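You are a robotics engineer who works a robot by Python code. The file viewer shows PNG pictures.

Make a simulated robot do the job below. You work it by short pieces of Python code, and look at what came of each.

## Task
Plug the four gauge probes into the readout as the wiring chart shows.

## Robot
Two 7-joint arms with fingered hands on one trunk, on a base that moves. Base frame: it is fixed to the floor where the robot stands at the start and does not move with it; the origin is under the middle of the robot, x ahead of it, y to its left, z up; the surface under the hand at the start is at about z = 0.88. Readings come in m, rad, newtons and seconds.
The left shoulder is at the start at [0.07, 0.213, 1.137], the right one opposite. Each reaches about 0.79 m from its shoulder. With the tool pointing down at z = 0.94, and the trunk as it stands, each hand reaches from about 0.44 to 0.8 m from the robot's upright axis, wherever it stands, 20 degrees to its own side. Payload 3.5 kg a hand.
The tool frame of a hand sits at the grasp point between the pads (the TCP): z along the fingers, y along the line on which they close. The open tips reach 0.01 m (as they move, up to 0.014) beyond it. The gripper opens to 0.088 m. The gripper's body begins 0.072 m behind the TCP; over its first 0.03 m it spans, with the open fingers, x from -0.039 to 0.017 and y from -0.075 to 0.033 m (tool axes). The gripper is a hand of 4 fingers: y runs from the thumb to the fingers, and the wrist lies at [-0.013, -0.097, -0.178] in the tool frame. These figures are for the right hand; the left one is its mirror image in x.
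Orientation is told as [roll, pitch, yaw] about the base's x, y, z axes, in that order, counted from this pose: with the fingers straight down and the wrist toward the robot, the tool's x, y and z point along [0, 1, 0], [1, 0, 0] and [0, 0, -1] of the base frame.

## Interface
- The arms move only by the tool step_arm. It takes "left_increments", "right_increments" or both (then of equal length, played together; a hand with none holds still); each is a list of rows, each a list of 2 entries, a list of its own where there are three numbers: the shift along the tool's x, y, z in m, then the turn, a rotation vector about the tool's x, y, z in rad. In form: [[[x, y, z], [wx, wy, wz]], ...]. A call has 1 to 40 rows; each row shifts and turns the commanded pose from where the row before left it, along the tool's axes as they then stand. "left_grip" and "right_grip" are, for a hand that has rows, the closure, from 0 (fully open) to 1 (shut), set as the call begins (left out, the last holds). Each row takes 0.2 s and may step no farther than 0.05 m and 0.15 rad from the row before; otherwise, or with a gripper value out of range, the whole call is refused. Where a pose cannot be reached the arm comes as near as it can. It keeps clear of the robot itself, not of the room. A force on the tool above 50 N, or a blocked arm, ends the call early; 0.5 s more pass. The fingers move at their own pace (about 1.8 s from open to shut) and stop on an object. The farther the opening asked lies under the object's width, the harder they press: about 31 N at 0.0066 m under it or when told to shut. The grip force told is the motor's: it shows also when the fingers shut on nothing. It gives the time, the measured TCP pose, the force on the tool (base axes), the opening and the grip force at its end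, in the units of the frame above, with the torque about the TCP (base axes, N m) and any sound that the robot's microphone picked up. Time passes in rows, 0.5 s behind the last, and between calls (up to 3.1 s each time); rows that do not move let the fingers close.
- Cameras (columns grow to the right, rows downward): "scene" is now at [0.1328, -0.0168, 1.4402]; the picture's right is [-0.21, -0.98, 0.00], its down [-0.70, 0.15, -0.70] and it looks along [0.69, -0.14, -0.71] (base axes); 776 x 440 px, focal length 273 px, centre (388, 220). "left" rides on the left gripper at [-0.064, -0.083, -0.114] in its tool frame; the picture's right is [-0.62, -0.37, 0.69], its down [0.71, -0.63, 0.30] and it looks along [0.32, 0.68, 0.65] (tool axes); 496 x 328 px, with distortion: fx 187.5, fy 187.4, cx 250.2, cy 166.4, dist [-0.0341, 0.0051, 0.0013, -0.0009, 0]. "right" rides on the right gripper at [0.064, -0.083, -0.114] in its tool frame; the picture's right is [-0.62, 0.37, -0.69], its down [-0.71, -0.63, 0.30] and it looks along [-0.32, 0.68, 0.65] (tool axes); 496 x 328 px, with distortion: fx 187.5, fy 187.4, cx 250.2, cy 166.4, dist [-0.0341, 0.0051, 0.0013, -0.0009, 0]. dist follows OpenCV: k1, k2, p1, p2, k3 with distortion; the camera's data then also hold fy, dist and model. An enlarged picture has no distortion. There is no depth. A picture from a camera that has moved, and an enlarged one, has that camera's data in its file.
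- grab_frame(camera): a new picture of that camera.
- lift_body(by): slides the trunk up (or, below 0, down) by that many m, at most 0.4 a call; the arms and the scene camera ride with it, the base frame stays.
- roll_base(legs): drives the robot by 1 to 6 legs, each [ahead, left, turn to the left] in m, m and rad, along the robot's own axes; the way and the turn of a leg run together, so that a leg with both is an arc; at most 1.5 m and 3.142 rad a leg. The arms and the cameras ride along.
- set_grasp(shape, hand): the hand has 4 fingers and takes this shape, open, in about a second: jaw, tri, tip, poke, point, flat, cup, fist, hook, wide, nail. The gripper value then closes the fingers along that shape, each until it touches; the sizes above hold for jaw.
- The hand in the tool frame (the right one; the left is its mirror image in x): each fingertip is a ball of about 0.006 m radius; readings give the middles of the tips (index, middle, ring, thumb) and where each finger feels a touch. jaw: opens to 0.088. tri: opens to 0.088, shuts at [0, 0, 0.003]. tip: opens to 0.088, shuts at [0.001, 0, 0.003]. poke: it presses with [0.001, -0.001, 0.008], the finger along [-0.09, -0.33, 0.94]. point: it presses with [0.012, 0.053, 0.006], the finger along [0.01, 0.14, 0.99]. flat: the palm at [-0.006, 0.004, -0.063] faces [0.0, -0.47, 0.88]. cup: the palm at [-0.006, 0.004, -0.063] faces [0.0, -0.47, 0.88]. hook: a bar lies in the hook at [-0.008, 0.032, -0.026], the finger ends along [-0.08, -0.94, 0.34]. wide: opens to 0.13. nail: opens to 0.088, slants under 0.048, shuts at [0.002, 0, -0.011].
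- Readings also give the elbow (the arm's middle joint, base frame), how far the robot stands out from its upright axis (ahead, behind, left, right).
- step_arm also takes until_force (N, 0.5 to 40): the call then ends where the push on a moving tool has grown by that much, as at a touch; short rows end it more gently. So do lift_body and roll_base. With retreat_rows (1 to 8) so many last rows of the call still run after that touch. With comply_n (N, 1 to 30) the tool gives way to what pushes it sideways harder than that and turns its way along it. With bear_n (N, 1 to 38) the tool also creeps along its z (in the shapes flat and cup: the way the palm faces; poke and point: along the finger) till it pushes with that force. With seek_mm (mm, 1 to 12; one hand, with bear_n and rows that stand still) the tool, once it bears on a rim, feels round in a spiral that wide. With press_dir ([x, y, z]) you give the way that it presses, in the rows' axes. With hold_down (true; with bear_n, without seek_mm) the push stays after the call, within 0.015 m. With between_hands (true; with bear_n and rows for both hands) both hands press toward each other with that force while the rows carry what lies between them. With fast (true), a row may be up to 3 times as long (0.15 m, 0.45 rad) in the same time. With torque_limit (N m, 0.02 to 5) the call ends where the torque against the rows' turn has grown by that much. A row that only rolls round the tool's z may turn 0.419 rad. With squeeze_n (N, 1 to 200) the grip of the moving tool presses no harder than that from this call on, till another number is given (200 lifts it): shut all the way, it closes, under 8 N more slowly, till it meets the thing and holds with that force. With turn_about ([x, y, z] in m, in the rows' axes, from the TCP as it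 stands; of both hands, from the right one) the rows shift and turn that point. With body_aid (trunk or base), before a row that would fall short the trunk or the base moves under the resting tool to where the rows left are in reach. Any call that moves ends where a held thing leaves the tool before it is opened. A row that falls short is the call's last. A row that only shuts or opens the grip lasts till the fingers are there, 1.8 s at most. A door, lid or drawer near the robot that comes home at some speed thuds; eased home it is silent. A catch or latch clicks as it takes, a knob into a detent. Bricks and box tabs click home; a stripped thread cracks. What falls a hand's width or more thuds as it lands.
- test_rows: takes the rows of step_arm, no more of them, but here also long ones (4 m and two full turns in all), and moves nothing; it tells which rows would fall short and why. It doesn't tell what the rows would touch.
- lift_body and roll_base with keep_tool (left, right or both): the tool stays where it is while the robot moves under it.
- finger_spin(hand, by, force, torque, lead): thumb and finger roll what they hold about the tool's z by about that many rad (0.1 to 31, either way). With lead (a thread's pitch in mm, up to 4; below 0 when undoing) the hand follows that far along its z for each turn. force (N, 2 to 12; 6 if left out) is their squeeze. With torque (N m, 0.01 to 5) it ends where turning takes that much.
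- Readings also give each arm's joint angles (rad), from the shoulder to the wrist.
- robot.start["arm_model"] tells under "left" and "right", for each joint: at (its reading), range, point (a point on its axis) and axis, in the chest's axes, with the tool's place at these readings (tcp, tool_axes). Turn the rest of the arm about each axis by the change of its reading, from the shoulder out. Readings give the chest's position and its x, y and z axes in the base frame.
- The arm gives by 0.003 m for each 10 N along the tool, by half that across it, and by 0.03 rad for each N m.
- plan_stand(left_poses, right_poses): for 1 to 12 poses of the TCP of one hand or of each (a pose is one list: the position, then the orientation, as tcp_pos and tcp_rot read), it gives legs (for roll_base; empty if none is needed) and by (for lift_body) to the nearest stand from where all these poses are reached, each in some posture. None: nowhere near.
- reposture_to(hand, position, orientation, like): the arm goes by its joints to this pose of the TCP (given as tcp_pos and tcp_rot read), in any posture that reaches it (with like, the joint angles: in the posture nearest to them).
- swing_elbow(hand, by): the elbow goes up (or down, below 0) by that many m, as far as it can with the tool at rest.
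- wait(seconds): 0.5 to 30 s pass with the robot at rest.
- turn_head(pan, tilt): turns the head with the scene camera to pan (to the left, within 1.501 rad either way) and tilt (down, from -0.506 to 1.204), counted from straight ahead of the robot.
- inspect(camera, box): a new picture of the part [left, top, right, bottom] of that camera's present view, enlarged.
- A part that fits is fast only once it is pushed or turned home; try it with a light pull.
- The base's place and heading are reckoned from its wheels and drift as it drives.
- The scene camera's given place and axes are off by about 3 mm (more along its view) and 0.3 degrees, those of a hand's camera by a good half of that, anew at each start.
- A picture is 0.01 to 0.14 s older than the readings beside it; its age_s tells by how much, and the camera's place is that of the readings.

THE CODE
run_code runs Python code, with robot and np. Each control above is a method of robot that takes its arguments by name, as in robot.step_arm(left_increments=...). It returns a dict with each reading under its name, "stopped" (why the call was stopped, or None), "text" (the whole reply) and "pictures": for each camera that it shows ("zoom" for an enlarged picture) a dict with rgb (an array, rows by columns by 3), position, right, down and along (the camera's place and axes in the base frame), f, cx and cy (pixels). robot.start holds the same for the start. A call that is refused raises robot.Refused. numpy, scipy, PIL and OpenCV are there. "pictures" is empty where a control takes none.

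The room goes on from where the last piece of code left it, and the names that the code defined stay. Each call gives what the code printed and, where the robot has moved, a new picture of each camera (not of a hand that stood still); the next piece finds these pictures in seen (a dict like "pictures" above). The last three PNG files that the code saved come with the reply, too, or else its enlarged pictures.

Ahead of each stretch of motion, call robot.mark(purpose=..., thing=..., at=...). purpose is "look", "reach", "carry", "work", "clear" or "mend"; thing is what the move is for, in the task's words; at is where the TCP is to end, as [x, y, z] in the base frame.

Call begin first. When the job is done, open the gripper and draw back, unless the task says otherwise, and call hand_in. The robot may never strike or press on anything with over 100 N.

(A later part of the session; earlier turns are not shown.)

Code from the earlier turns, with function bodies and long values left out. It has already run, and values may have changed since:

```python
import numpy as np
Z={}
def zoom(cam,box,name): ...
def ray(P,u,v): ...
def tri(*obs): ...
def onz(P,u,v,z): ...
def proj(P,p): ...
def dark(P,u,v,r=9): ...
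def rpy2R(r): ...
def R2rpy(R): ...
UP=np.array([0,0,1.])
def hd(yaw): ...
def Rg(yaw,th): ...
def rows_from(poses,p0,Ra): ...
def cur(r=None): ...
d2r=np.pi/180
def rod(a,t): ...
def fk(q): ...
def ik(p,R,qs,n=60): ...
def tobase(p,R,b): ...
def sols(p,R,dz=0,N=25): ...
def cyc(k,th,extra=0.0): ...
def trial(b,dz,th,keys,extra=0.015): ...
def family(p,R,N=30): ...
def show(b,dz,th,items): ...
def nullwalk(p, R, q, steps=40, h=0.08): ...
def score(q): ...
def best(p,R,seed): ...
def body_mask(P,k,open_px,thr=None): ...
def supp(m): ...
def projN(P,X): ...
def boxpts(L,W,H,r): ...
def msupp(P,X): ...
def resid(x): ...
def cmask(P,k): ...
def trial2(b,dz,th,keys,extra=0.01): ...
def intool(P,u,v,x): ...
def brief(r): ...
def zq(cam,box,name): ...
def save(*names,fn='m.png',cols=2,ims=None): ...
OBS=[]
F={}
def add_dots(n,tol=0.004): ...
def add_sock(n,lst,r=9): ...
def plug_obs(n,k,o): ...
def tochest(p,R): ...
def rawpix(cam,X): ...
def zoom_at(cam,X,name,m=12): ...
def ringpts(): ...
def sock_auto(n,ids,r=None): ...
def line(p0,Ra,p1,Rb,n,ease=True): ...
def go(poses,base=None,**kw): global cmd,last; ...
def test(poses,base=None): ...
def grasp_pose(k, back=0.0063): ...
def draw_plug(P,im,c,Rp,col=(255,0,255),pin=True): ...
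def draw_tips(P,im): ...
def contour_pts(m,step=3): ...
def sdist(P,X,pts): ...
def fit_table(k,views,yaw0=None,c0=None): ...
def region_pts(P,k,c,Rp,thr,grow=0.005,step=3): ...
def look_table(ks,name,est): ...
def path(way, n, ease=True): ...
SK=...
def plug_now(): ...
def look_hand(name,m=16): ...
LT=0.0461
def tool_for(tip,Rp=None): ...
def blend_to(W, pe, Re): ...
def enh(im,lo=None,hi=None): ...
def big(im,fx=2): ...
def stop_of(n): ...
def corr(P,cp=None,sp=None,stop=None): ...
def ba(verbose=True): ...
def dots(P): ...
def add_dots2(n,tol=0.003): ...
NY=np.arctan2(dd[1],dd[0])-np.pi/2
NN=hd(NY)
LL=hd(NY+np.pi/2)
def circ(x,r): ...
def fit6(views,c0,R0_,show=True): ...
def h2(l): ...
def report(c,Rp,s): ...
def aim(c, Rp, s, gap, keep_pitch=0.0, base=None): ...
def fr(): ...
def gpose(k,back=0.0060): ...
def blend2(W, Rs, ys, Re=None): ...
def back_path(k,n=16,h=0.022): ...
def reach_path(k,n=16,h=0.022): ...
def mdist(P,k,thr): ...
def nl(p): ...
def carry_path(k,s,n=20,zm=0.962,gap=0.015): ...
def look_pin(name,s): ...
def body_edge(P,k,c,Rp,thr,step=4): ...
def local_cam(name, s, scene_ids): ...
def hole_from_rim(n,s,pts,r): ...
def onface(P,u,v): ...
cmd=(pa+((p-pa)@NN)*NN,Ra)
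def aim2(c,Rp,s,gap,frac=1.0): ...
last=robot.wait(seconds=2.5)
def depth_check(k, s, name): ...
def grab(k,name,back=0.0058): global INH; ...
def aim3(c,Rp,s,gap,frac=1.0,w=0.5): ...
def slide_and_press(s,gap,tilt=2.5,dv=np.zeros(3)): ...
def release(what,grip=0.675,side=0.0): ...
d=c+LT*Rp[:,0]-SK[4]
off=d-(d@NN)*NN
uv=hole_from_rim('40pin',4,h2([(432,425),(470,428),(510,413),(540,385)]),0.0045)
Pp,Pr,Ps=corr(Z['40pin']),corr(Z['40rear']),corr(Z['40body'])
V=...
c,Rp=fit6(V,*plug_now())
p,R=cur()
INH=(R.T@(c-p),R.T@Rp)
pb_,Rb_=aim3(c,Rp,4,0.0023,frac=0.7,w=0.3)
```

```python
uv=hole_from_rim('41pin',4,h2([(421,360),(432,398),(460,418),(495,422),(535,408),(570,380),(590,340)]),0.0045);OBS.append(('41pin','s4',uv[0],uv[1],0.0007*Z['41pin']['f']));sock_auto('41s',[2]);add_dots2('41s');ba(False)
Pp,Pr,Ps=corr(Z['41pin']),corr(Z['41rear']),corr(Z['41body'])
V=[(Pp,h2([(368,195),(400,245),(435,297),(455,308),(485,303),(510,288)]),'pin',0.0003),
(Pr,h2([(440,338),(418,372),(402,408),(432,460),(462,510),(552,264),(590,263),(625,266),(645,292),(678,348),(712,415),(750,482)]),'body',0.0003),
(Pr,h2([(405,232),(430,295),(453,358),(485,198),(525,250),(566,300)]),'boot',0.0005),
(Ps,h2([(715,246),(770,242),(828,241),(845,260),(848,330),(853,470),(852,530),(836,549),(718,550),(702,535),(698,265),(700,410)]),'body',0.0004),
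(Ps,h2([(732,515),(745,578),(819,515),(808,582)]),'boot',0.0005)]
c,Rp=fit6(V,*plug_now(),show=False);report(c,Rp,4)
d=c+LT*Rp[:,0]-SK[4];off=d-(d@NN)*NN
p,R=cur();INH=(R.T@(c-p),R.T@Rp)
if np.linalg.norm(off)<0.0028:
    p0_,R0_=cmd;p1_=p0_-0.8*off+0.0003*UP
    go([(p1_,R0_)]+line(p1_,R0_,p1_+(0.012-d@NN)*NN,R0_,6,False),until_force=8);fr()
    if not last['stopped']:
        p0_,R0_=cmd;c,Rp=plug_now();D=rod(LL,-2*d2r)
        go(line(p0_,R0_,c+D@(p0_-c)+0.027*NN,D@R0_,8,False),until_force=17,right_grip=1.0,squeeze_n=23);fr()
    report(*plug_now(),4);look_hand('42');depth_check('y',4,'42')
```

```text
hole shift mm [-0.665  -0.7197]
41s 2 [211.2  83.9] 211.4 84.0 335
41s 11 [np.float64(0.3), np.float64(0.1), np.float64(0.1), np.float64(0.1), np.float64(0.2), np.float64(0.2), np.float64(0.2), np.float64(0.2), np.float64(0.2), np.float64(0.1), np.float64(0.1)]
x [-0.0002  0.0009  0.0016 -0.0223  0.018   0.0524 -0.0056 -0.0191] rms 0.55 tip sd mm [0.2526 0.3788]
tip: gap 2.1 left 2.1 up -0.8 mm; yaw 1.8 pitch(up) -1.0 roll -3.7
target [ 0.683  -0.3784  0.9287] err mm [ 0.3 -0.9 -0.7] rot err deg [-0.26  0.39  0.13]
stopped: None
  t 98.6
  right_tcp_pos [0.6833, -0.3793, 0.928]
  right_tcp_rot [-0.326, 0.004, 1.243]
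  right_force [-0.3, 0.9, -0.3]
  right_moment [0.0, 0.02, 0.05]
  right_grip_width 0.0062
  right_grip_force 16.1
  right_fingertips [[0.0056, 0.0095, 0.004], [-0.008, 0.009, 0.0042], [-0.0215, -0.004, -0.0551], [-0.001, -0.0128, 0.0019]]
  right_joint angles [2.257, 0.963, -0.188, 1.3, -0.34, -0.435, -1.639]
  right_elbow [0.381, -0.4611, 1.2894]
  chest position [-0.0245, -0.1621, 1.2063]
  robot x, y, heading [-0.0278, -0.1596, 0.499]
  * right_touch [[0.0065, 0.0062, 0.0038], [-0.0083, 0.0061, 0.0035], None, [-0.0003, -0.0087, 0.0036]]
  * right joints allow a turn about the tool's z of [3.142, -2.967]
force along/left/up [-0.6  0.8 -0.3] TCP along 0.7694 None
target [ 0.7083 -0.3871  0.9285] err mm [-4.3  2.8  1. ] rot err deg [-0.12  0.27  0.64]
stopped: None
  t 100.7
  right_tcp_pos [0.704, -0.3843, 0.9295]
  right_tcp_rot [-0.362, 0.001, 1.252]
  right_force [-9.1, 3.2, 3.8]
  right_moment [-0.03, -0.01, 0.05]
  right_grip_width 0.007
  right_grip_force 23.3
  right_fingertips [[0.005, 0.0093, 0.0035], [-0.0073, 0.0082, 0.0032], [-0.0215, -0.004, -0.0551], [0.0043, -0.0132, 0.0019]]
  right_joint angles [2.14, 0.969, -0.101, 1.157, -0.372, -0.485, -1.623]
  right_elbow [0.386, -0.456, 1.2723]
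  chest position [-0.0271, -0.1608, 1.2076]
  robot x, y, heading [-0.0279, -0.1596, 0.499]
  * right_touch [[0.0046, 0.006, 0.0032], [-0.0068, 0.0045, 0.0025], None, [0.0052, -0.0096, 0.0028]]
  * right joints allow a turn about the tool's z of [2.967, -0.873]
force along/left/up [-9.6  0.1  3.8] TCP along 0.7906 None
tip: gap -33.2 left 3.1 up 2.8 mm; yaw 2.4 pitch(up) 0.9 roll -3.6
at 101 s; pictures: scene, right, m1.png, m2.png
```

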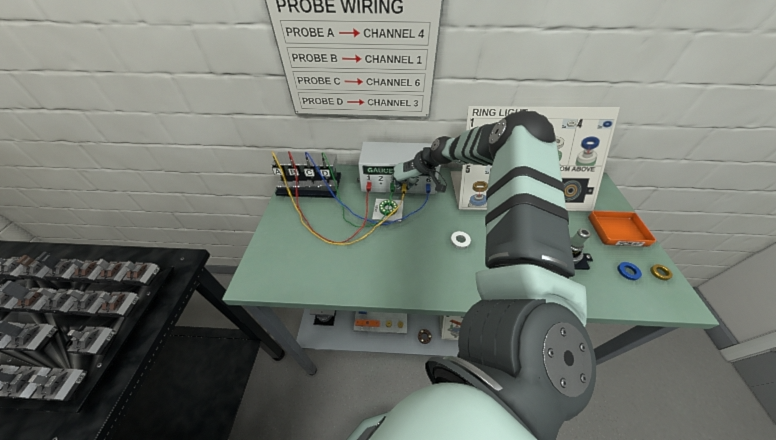

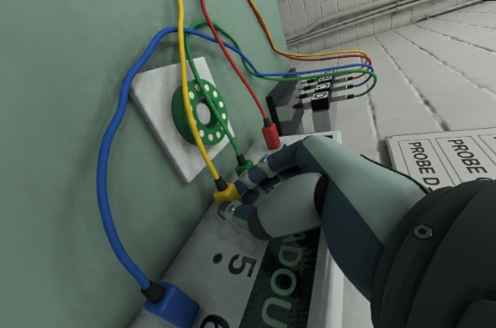

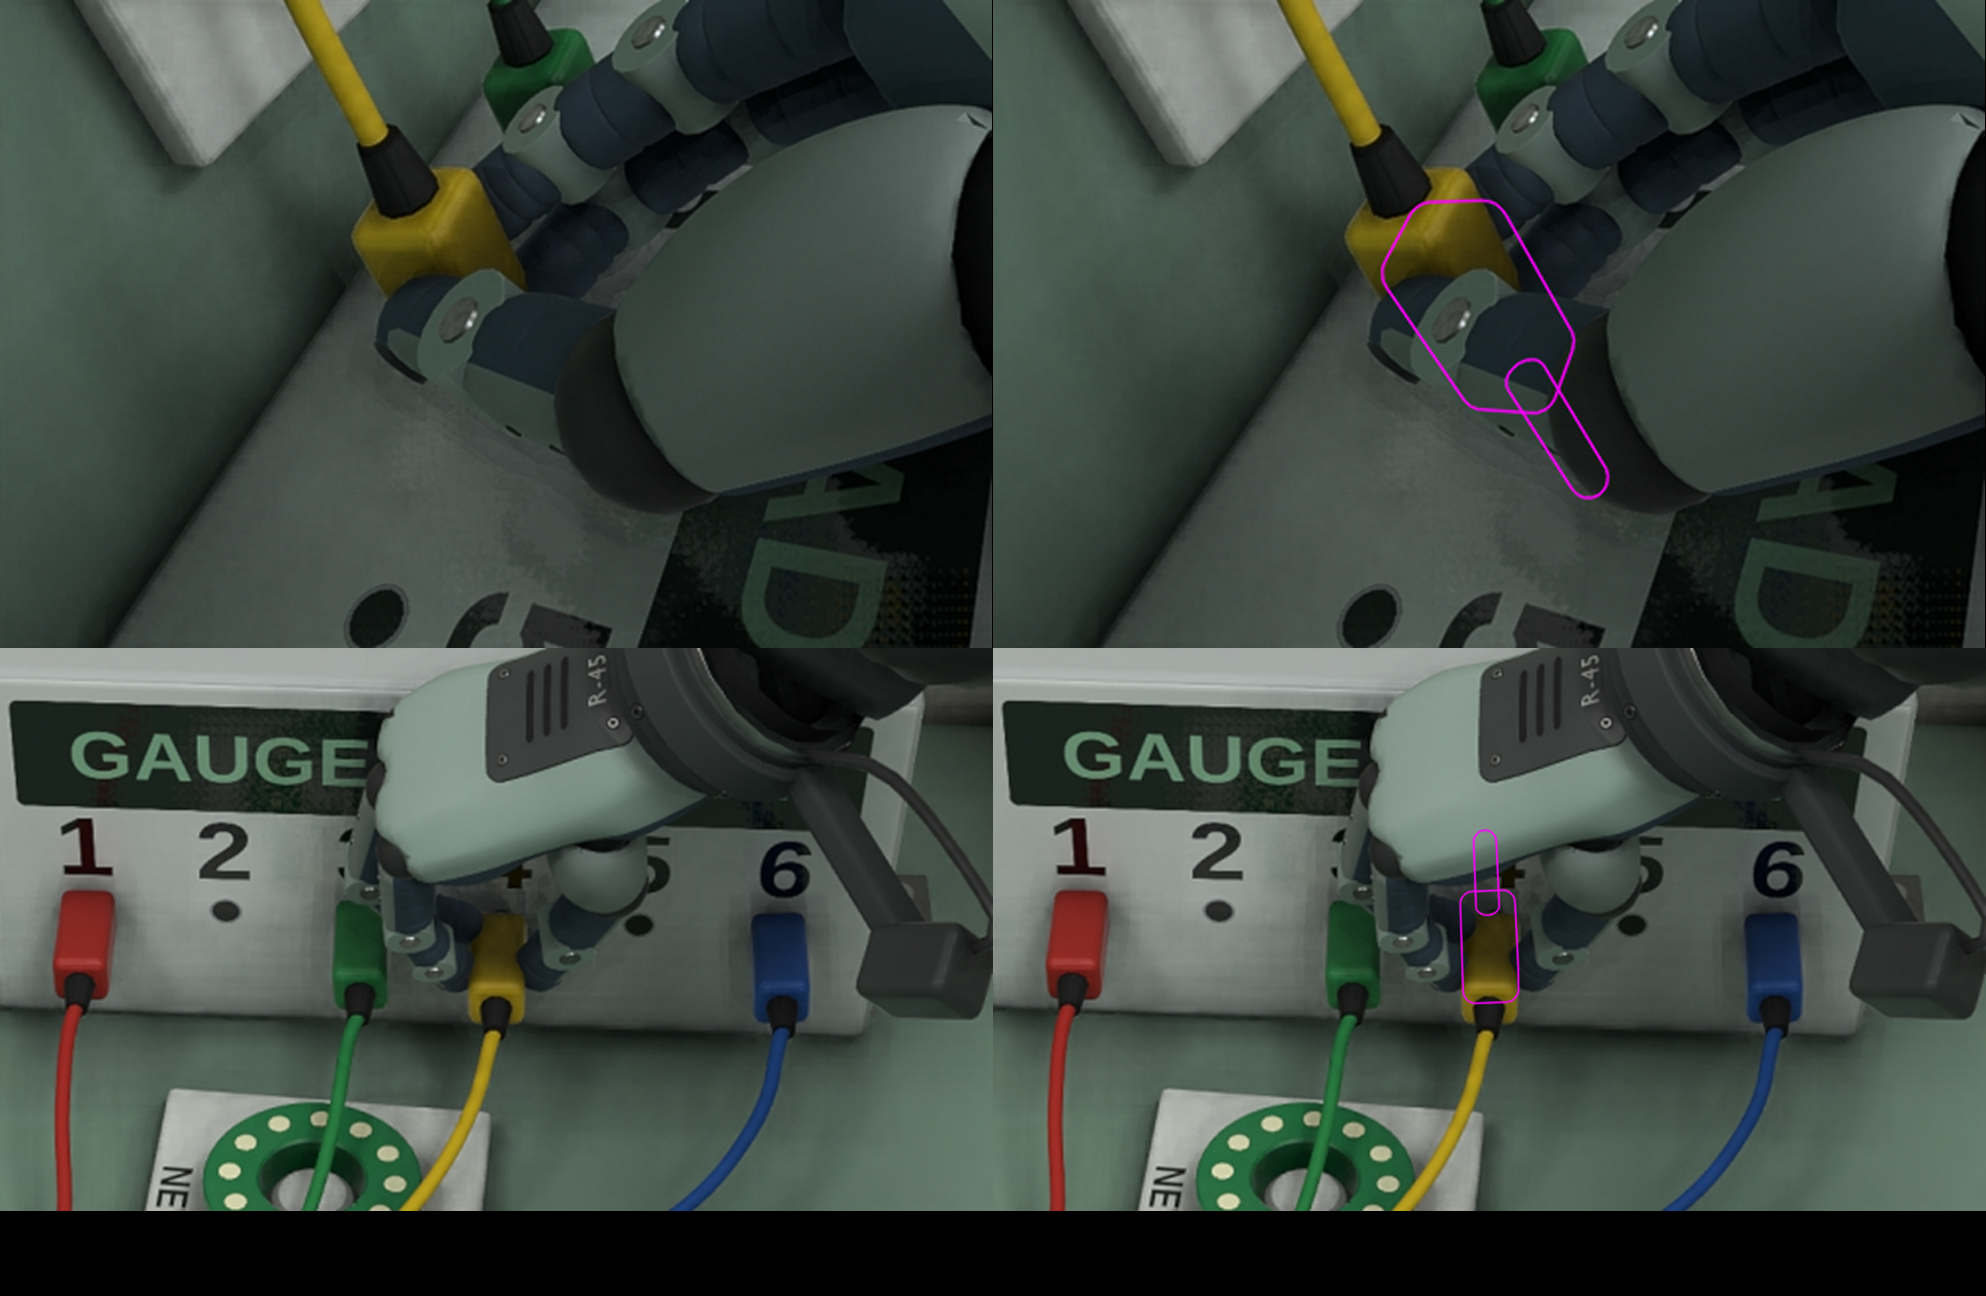

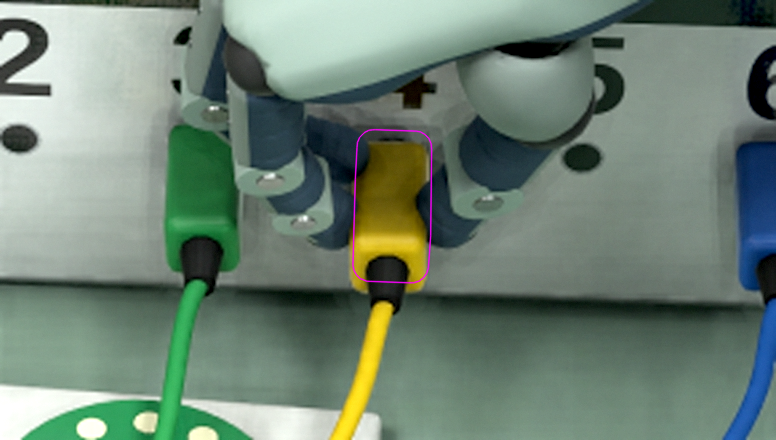

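```python
p0_,R0_=cmd
go(line(p0_,R0_,p0_+0.0055*NN+0.0008*UP,R0_,3,False),until_force=12,right_grip=1.0,squeeze_n=25);fr();depth_check('y',4,'43')
```

```text
target [ 0.7135 -0.3889  0.9293] err mm [-6.6  3.1  1.2] rot err deg [-0.18  0.29  0.7 ]
stopped: None
  t 101.6
  right_tcp_pos [0.7069, -0.3858, 0.9305]
  right_tcp_rot [-0.362, 0.002, 1.253]
  right_force [-15.5, 4.6, 1.2]
  right_moment [-0.1, -0.16, 0.03]
  right_grip_width 0.006
  right_grip_force 24.8
  right_fingertips [[0.005, 0.0093, 0.0035], [-0.0049, 0.0083, 0.0043], [-0.0215, -0.004, -0.0551], [0.0028, -0.0125, 0.0017]]
  right_joint angles [2.11, 0.969, -0.08, 1.124, -0.377, -0.501, -1.614]
  right_elbow [0.3908, -0.4517, 1.2701]
  chest position [-0.0287, -0.1613, 1.2066]
  robot x, y, heading [-0.0279, -0.1596, 0.499]
  * right_touch [[0.0057, 0.0059, 0.0034], [-0.0046, 0.0054, 0.0028], [-0.029, 0.0138, -0.0287], [0.0028, -0.0094, 0.0013]]
  * right joints allow a turn about the tool's z of [2.793, -0.698]
  * heard snap
force along/left/up [-16.2  -0.7   1.2] TCP along 0.7938 snap
at 102 s; pictures: scene, m2.png
```

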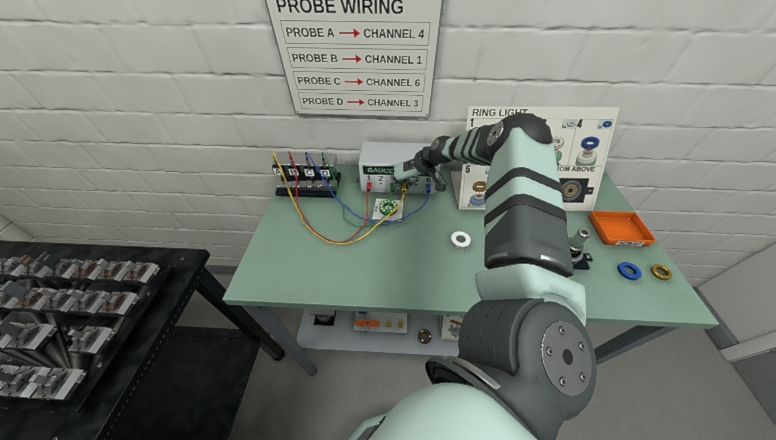

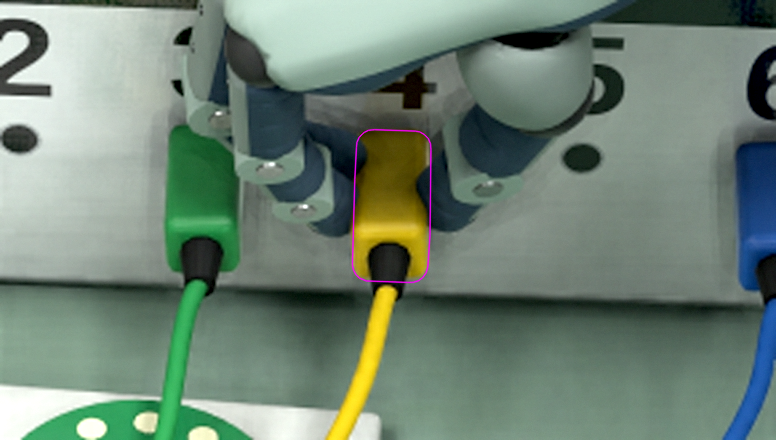

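```python
p0_,R0_=cmd
go(line(p0_,R0_,p0_-0.0138*NN,R0_,4,False));fr();depth_check('y',4,'44')
```

```text
target [ 0.7004 -0.3844  0.9293] err mm [ 3.1 -1.  -0.1] rot err deg [-0.12 -0.09  0.01]
stopped: None
  t 102.9
  right_tcp_pos [0.7035, -0.3854, 0.9292]
  right_tcp_rot [-0.368, -0.001, 1.241]
  right_force [3.2, -1.3, -0.2]
  right_moment [0.05, -0.04, -0.18]
  right_grip_width 0.0055
  right_grip_force 24.9
  right_fingertips [[0.005, 0.0093, 0.0035], [-0.0049, 0.0083, 0.0043], [-0.0215, -0.004, -0.0551], [-0.0006, -0.0123, 0.0014]]
  right_joint angles [2.183, 0.967, -0.138, 1.208, -0.365, -0.447, -1.634]
  right_elbow [0.3845, -0.458, 1.2749]
  chest position [-0.0231, -0.1631, 1.2063]
  robot x, y, heading [-0.0276, -0.1597, 0.499]
  * right_touch [[0.004, 0.0061, 0.0029], [-0.0041, 0.007, 0.004], None, [-0.0006, -0.0087, 0.0018]]
  * right joints allow a turn about the tool's z of [2.967, -1.047]
force along/left/up [ 3.4 -0.2 -0.2] TCP along 0.7904 None
at 103 s; pictures: scene, right, left, m2.png
```

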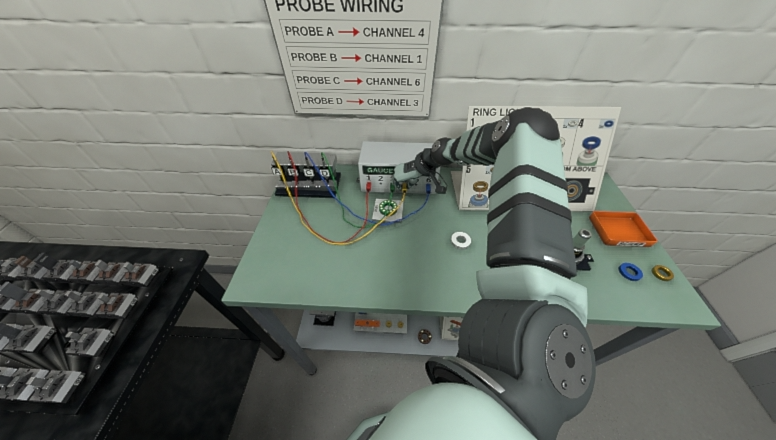

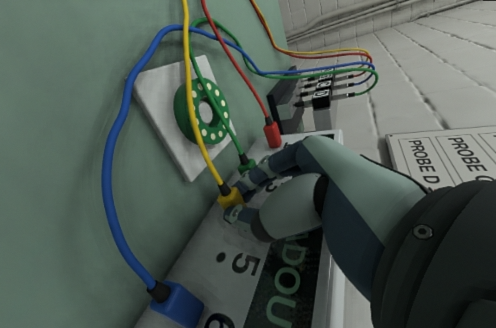

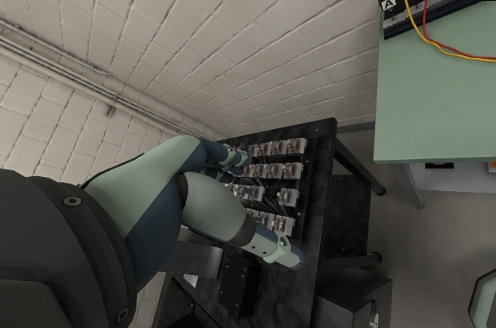

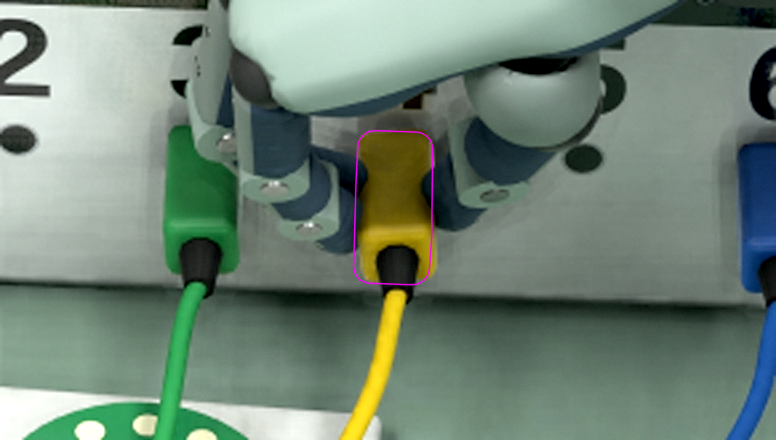

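```python
release('probe A plug (yellow)',grip=0.755,side=-0.003)
if not last['stopped']:
    p0_,R0_=cmd;pf=p0_-0.13*NN-0.07*LL+0.10*UP
    W=blend2(path([(p0_,NY),(p0_-0.035*NN+0.04*UP-0.008*LL,NY-2*d2r),(pf,NY-15*d2r)],10),R0_,NY)
    rr=robot.test_rows(right_increments=rows_from(W,*cmd))['text'].split('\n')[0];print(rr)
    if rr.startswith('every'):
        robot.mark(purpose='clear',thing='the readout',at=list(map(float,pf)))
        go(W,right_grip=0.0)
zoom_at('scene',[F['s1'],F['s6'],F['s3']-0.05*NN+0.03*UP,F['s3']+0.03*UP],'45s',12);P=corr(Z['45s']);im=P['rgb'].copy()
for s in (1,3,4,6): draw_plug(P,im,SK[s]-0.0161*NN,rod(UP,NY),pin=False)
zq('scene',[255,130,480,260],'45all')
save(ims=[Z['45s']['rgb'],im],fn='m1.png',cols=1);save(ims=[big(Z['45all']['rgb'],1.6)],fn='m2.png')
```

```text
target [ 0.6886 -0.3835  0.9613] err mm [ 0.1 -1.4 -0.7] rot err deg [-0.14  0.03  0.3 ]
stopped: None
  t 104.4
  right_tcp_pos [0.6887, -0.3849, 0.9606]
  right_tcp_rot [-0.366, 0.0, 1.246]
  right_force [0.2, 0.7, -0.5]
  right_moment [-0.02, 0.02, 0.0]
  right_grip_width 0.023
  right_grip_force 0.1
  right_fingertips [[0.0075, 0.0173, 0.003], [-0.0079, 0.0169, 0.003], [-0.0212, -0.0056, -0.047], [-0.001, -0.0186, 0.0016]]
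  right_joint angles [2.377, 0.956, -0.241, 1.326, -0.3, -0.456, -1.667]
  right_elbow [0.3713, -0.4682, 1.3058]
  chest position [-0.0241, -0.1633, 1.2077]
  robot x, y, heading [-0.0279, -0.1596, 0.499]
  * right joints allow a turn about the tool's z of [3.142, -2.967]
every row is in reach
target [ 0.5429 -0.4076  1.0613] err mm [-0.7 -0.   0.7] rot err deg [-0.08  0.19  0.24]
stopped: None
  t 107.0
  right_tcp_pos [0.5422, -0.4076, 1.062]
  right_tcp_rot [-0.347, 0.003, 0.983]
  right_force [0.3, -0.3, -0.2]
  right_moment [-0.01, -0.01, 0.0]
  right_grip_width 0.0871
  right_grip_force 0.1
  right_fingertips [[0.0071, 0.0481, 0.0027], [-0.0068, 0.0501, 0.0029], [-0.0212, -0.0056, -0.047], [-0.0005, -0.0504, 0.0011]]
  right_joint angles [2.901, 0.435, -1.004, 2.08, -0.628, -0.169, -1.429]
  right_elbow [0.2729, -0.4073, 1.4557]
  chest position [-0.0253, -0.1623, 1.207]
  robot x, y, heading [-0.0278, -0.1596, 0.499]
  * right joints allow a turn about the tool's z of [4.887, -2.618]
at 107 s; pictures: scene, right, m1.png, m2.png
```

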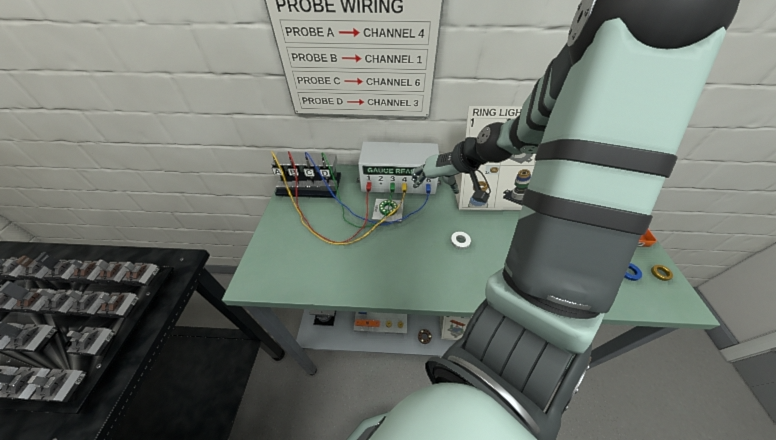

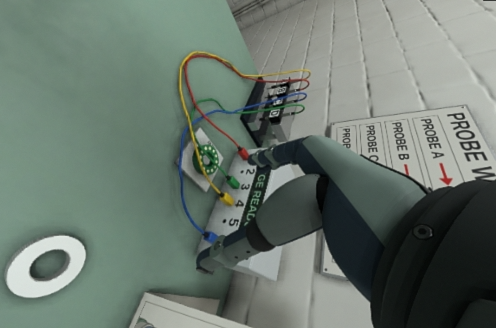

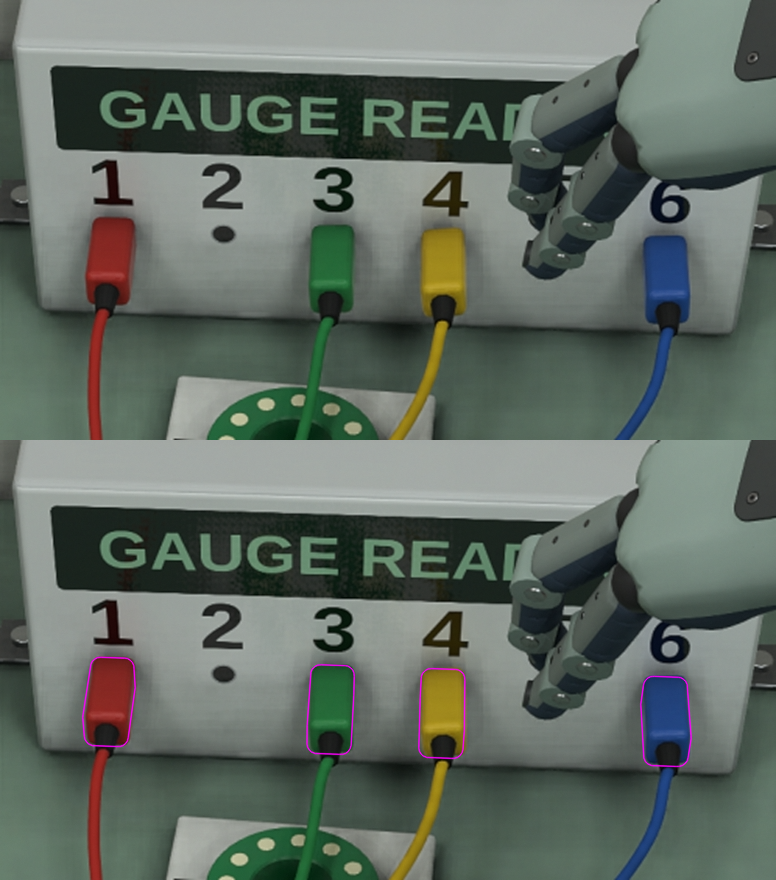

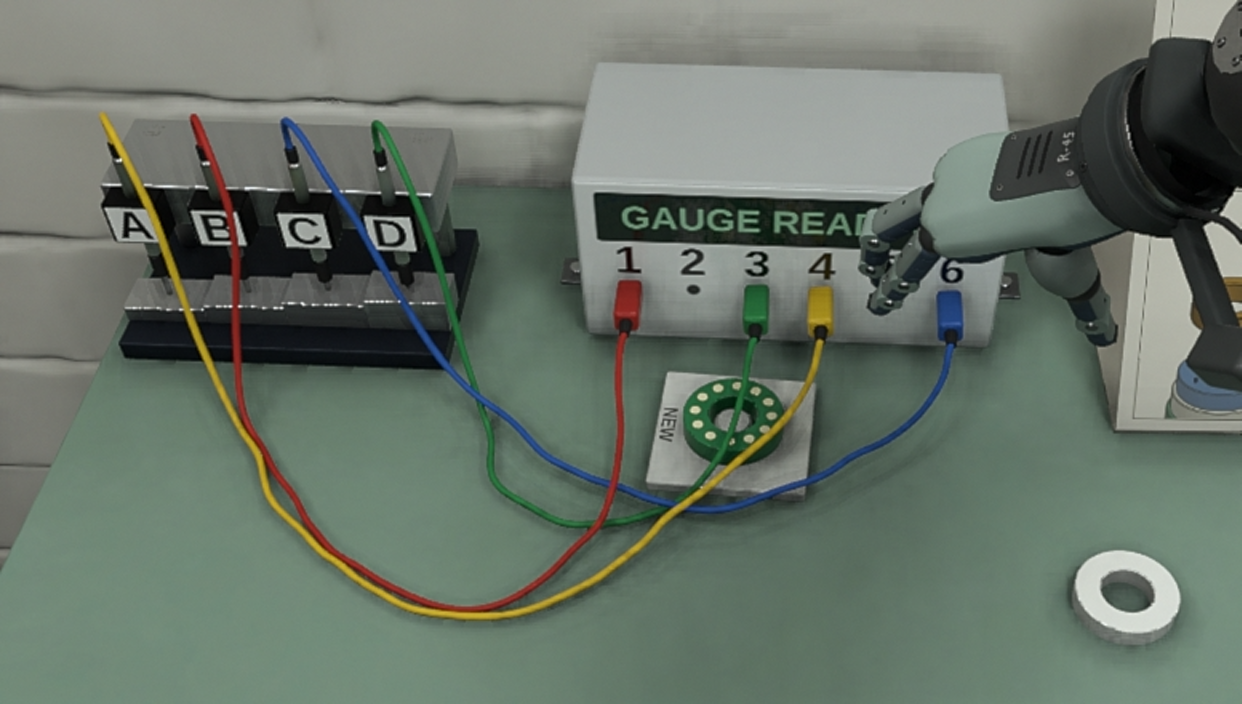

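Request:
hand_in()

```text
Handed in.
```

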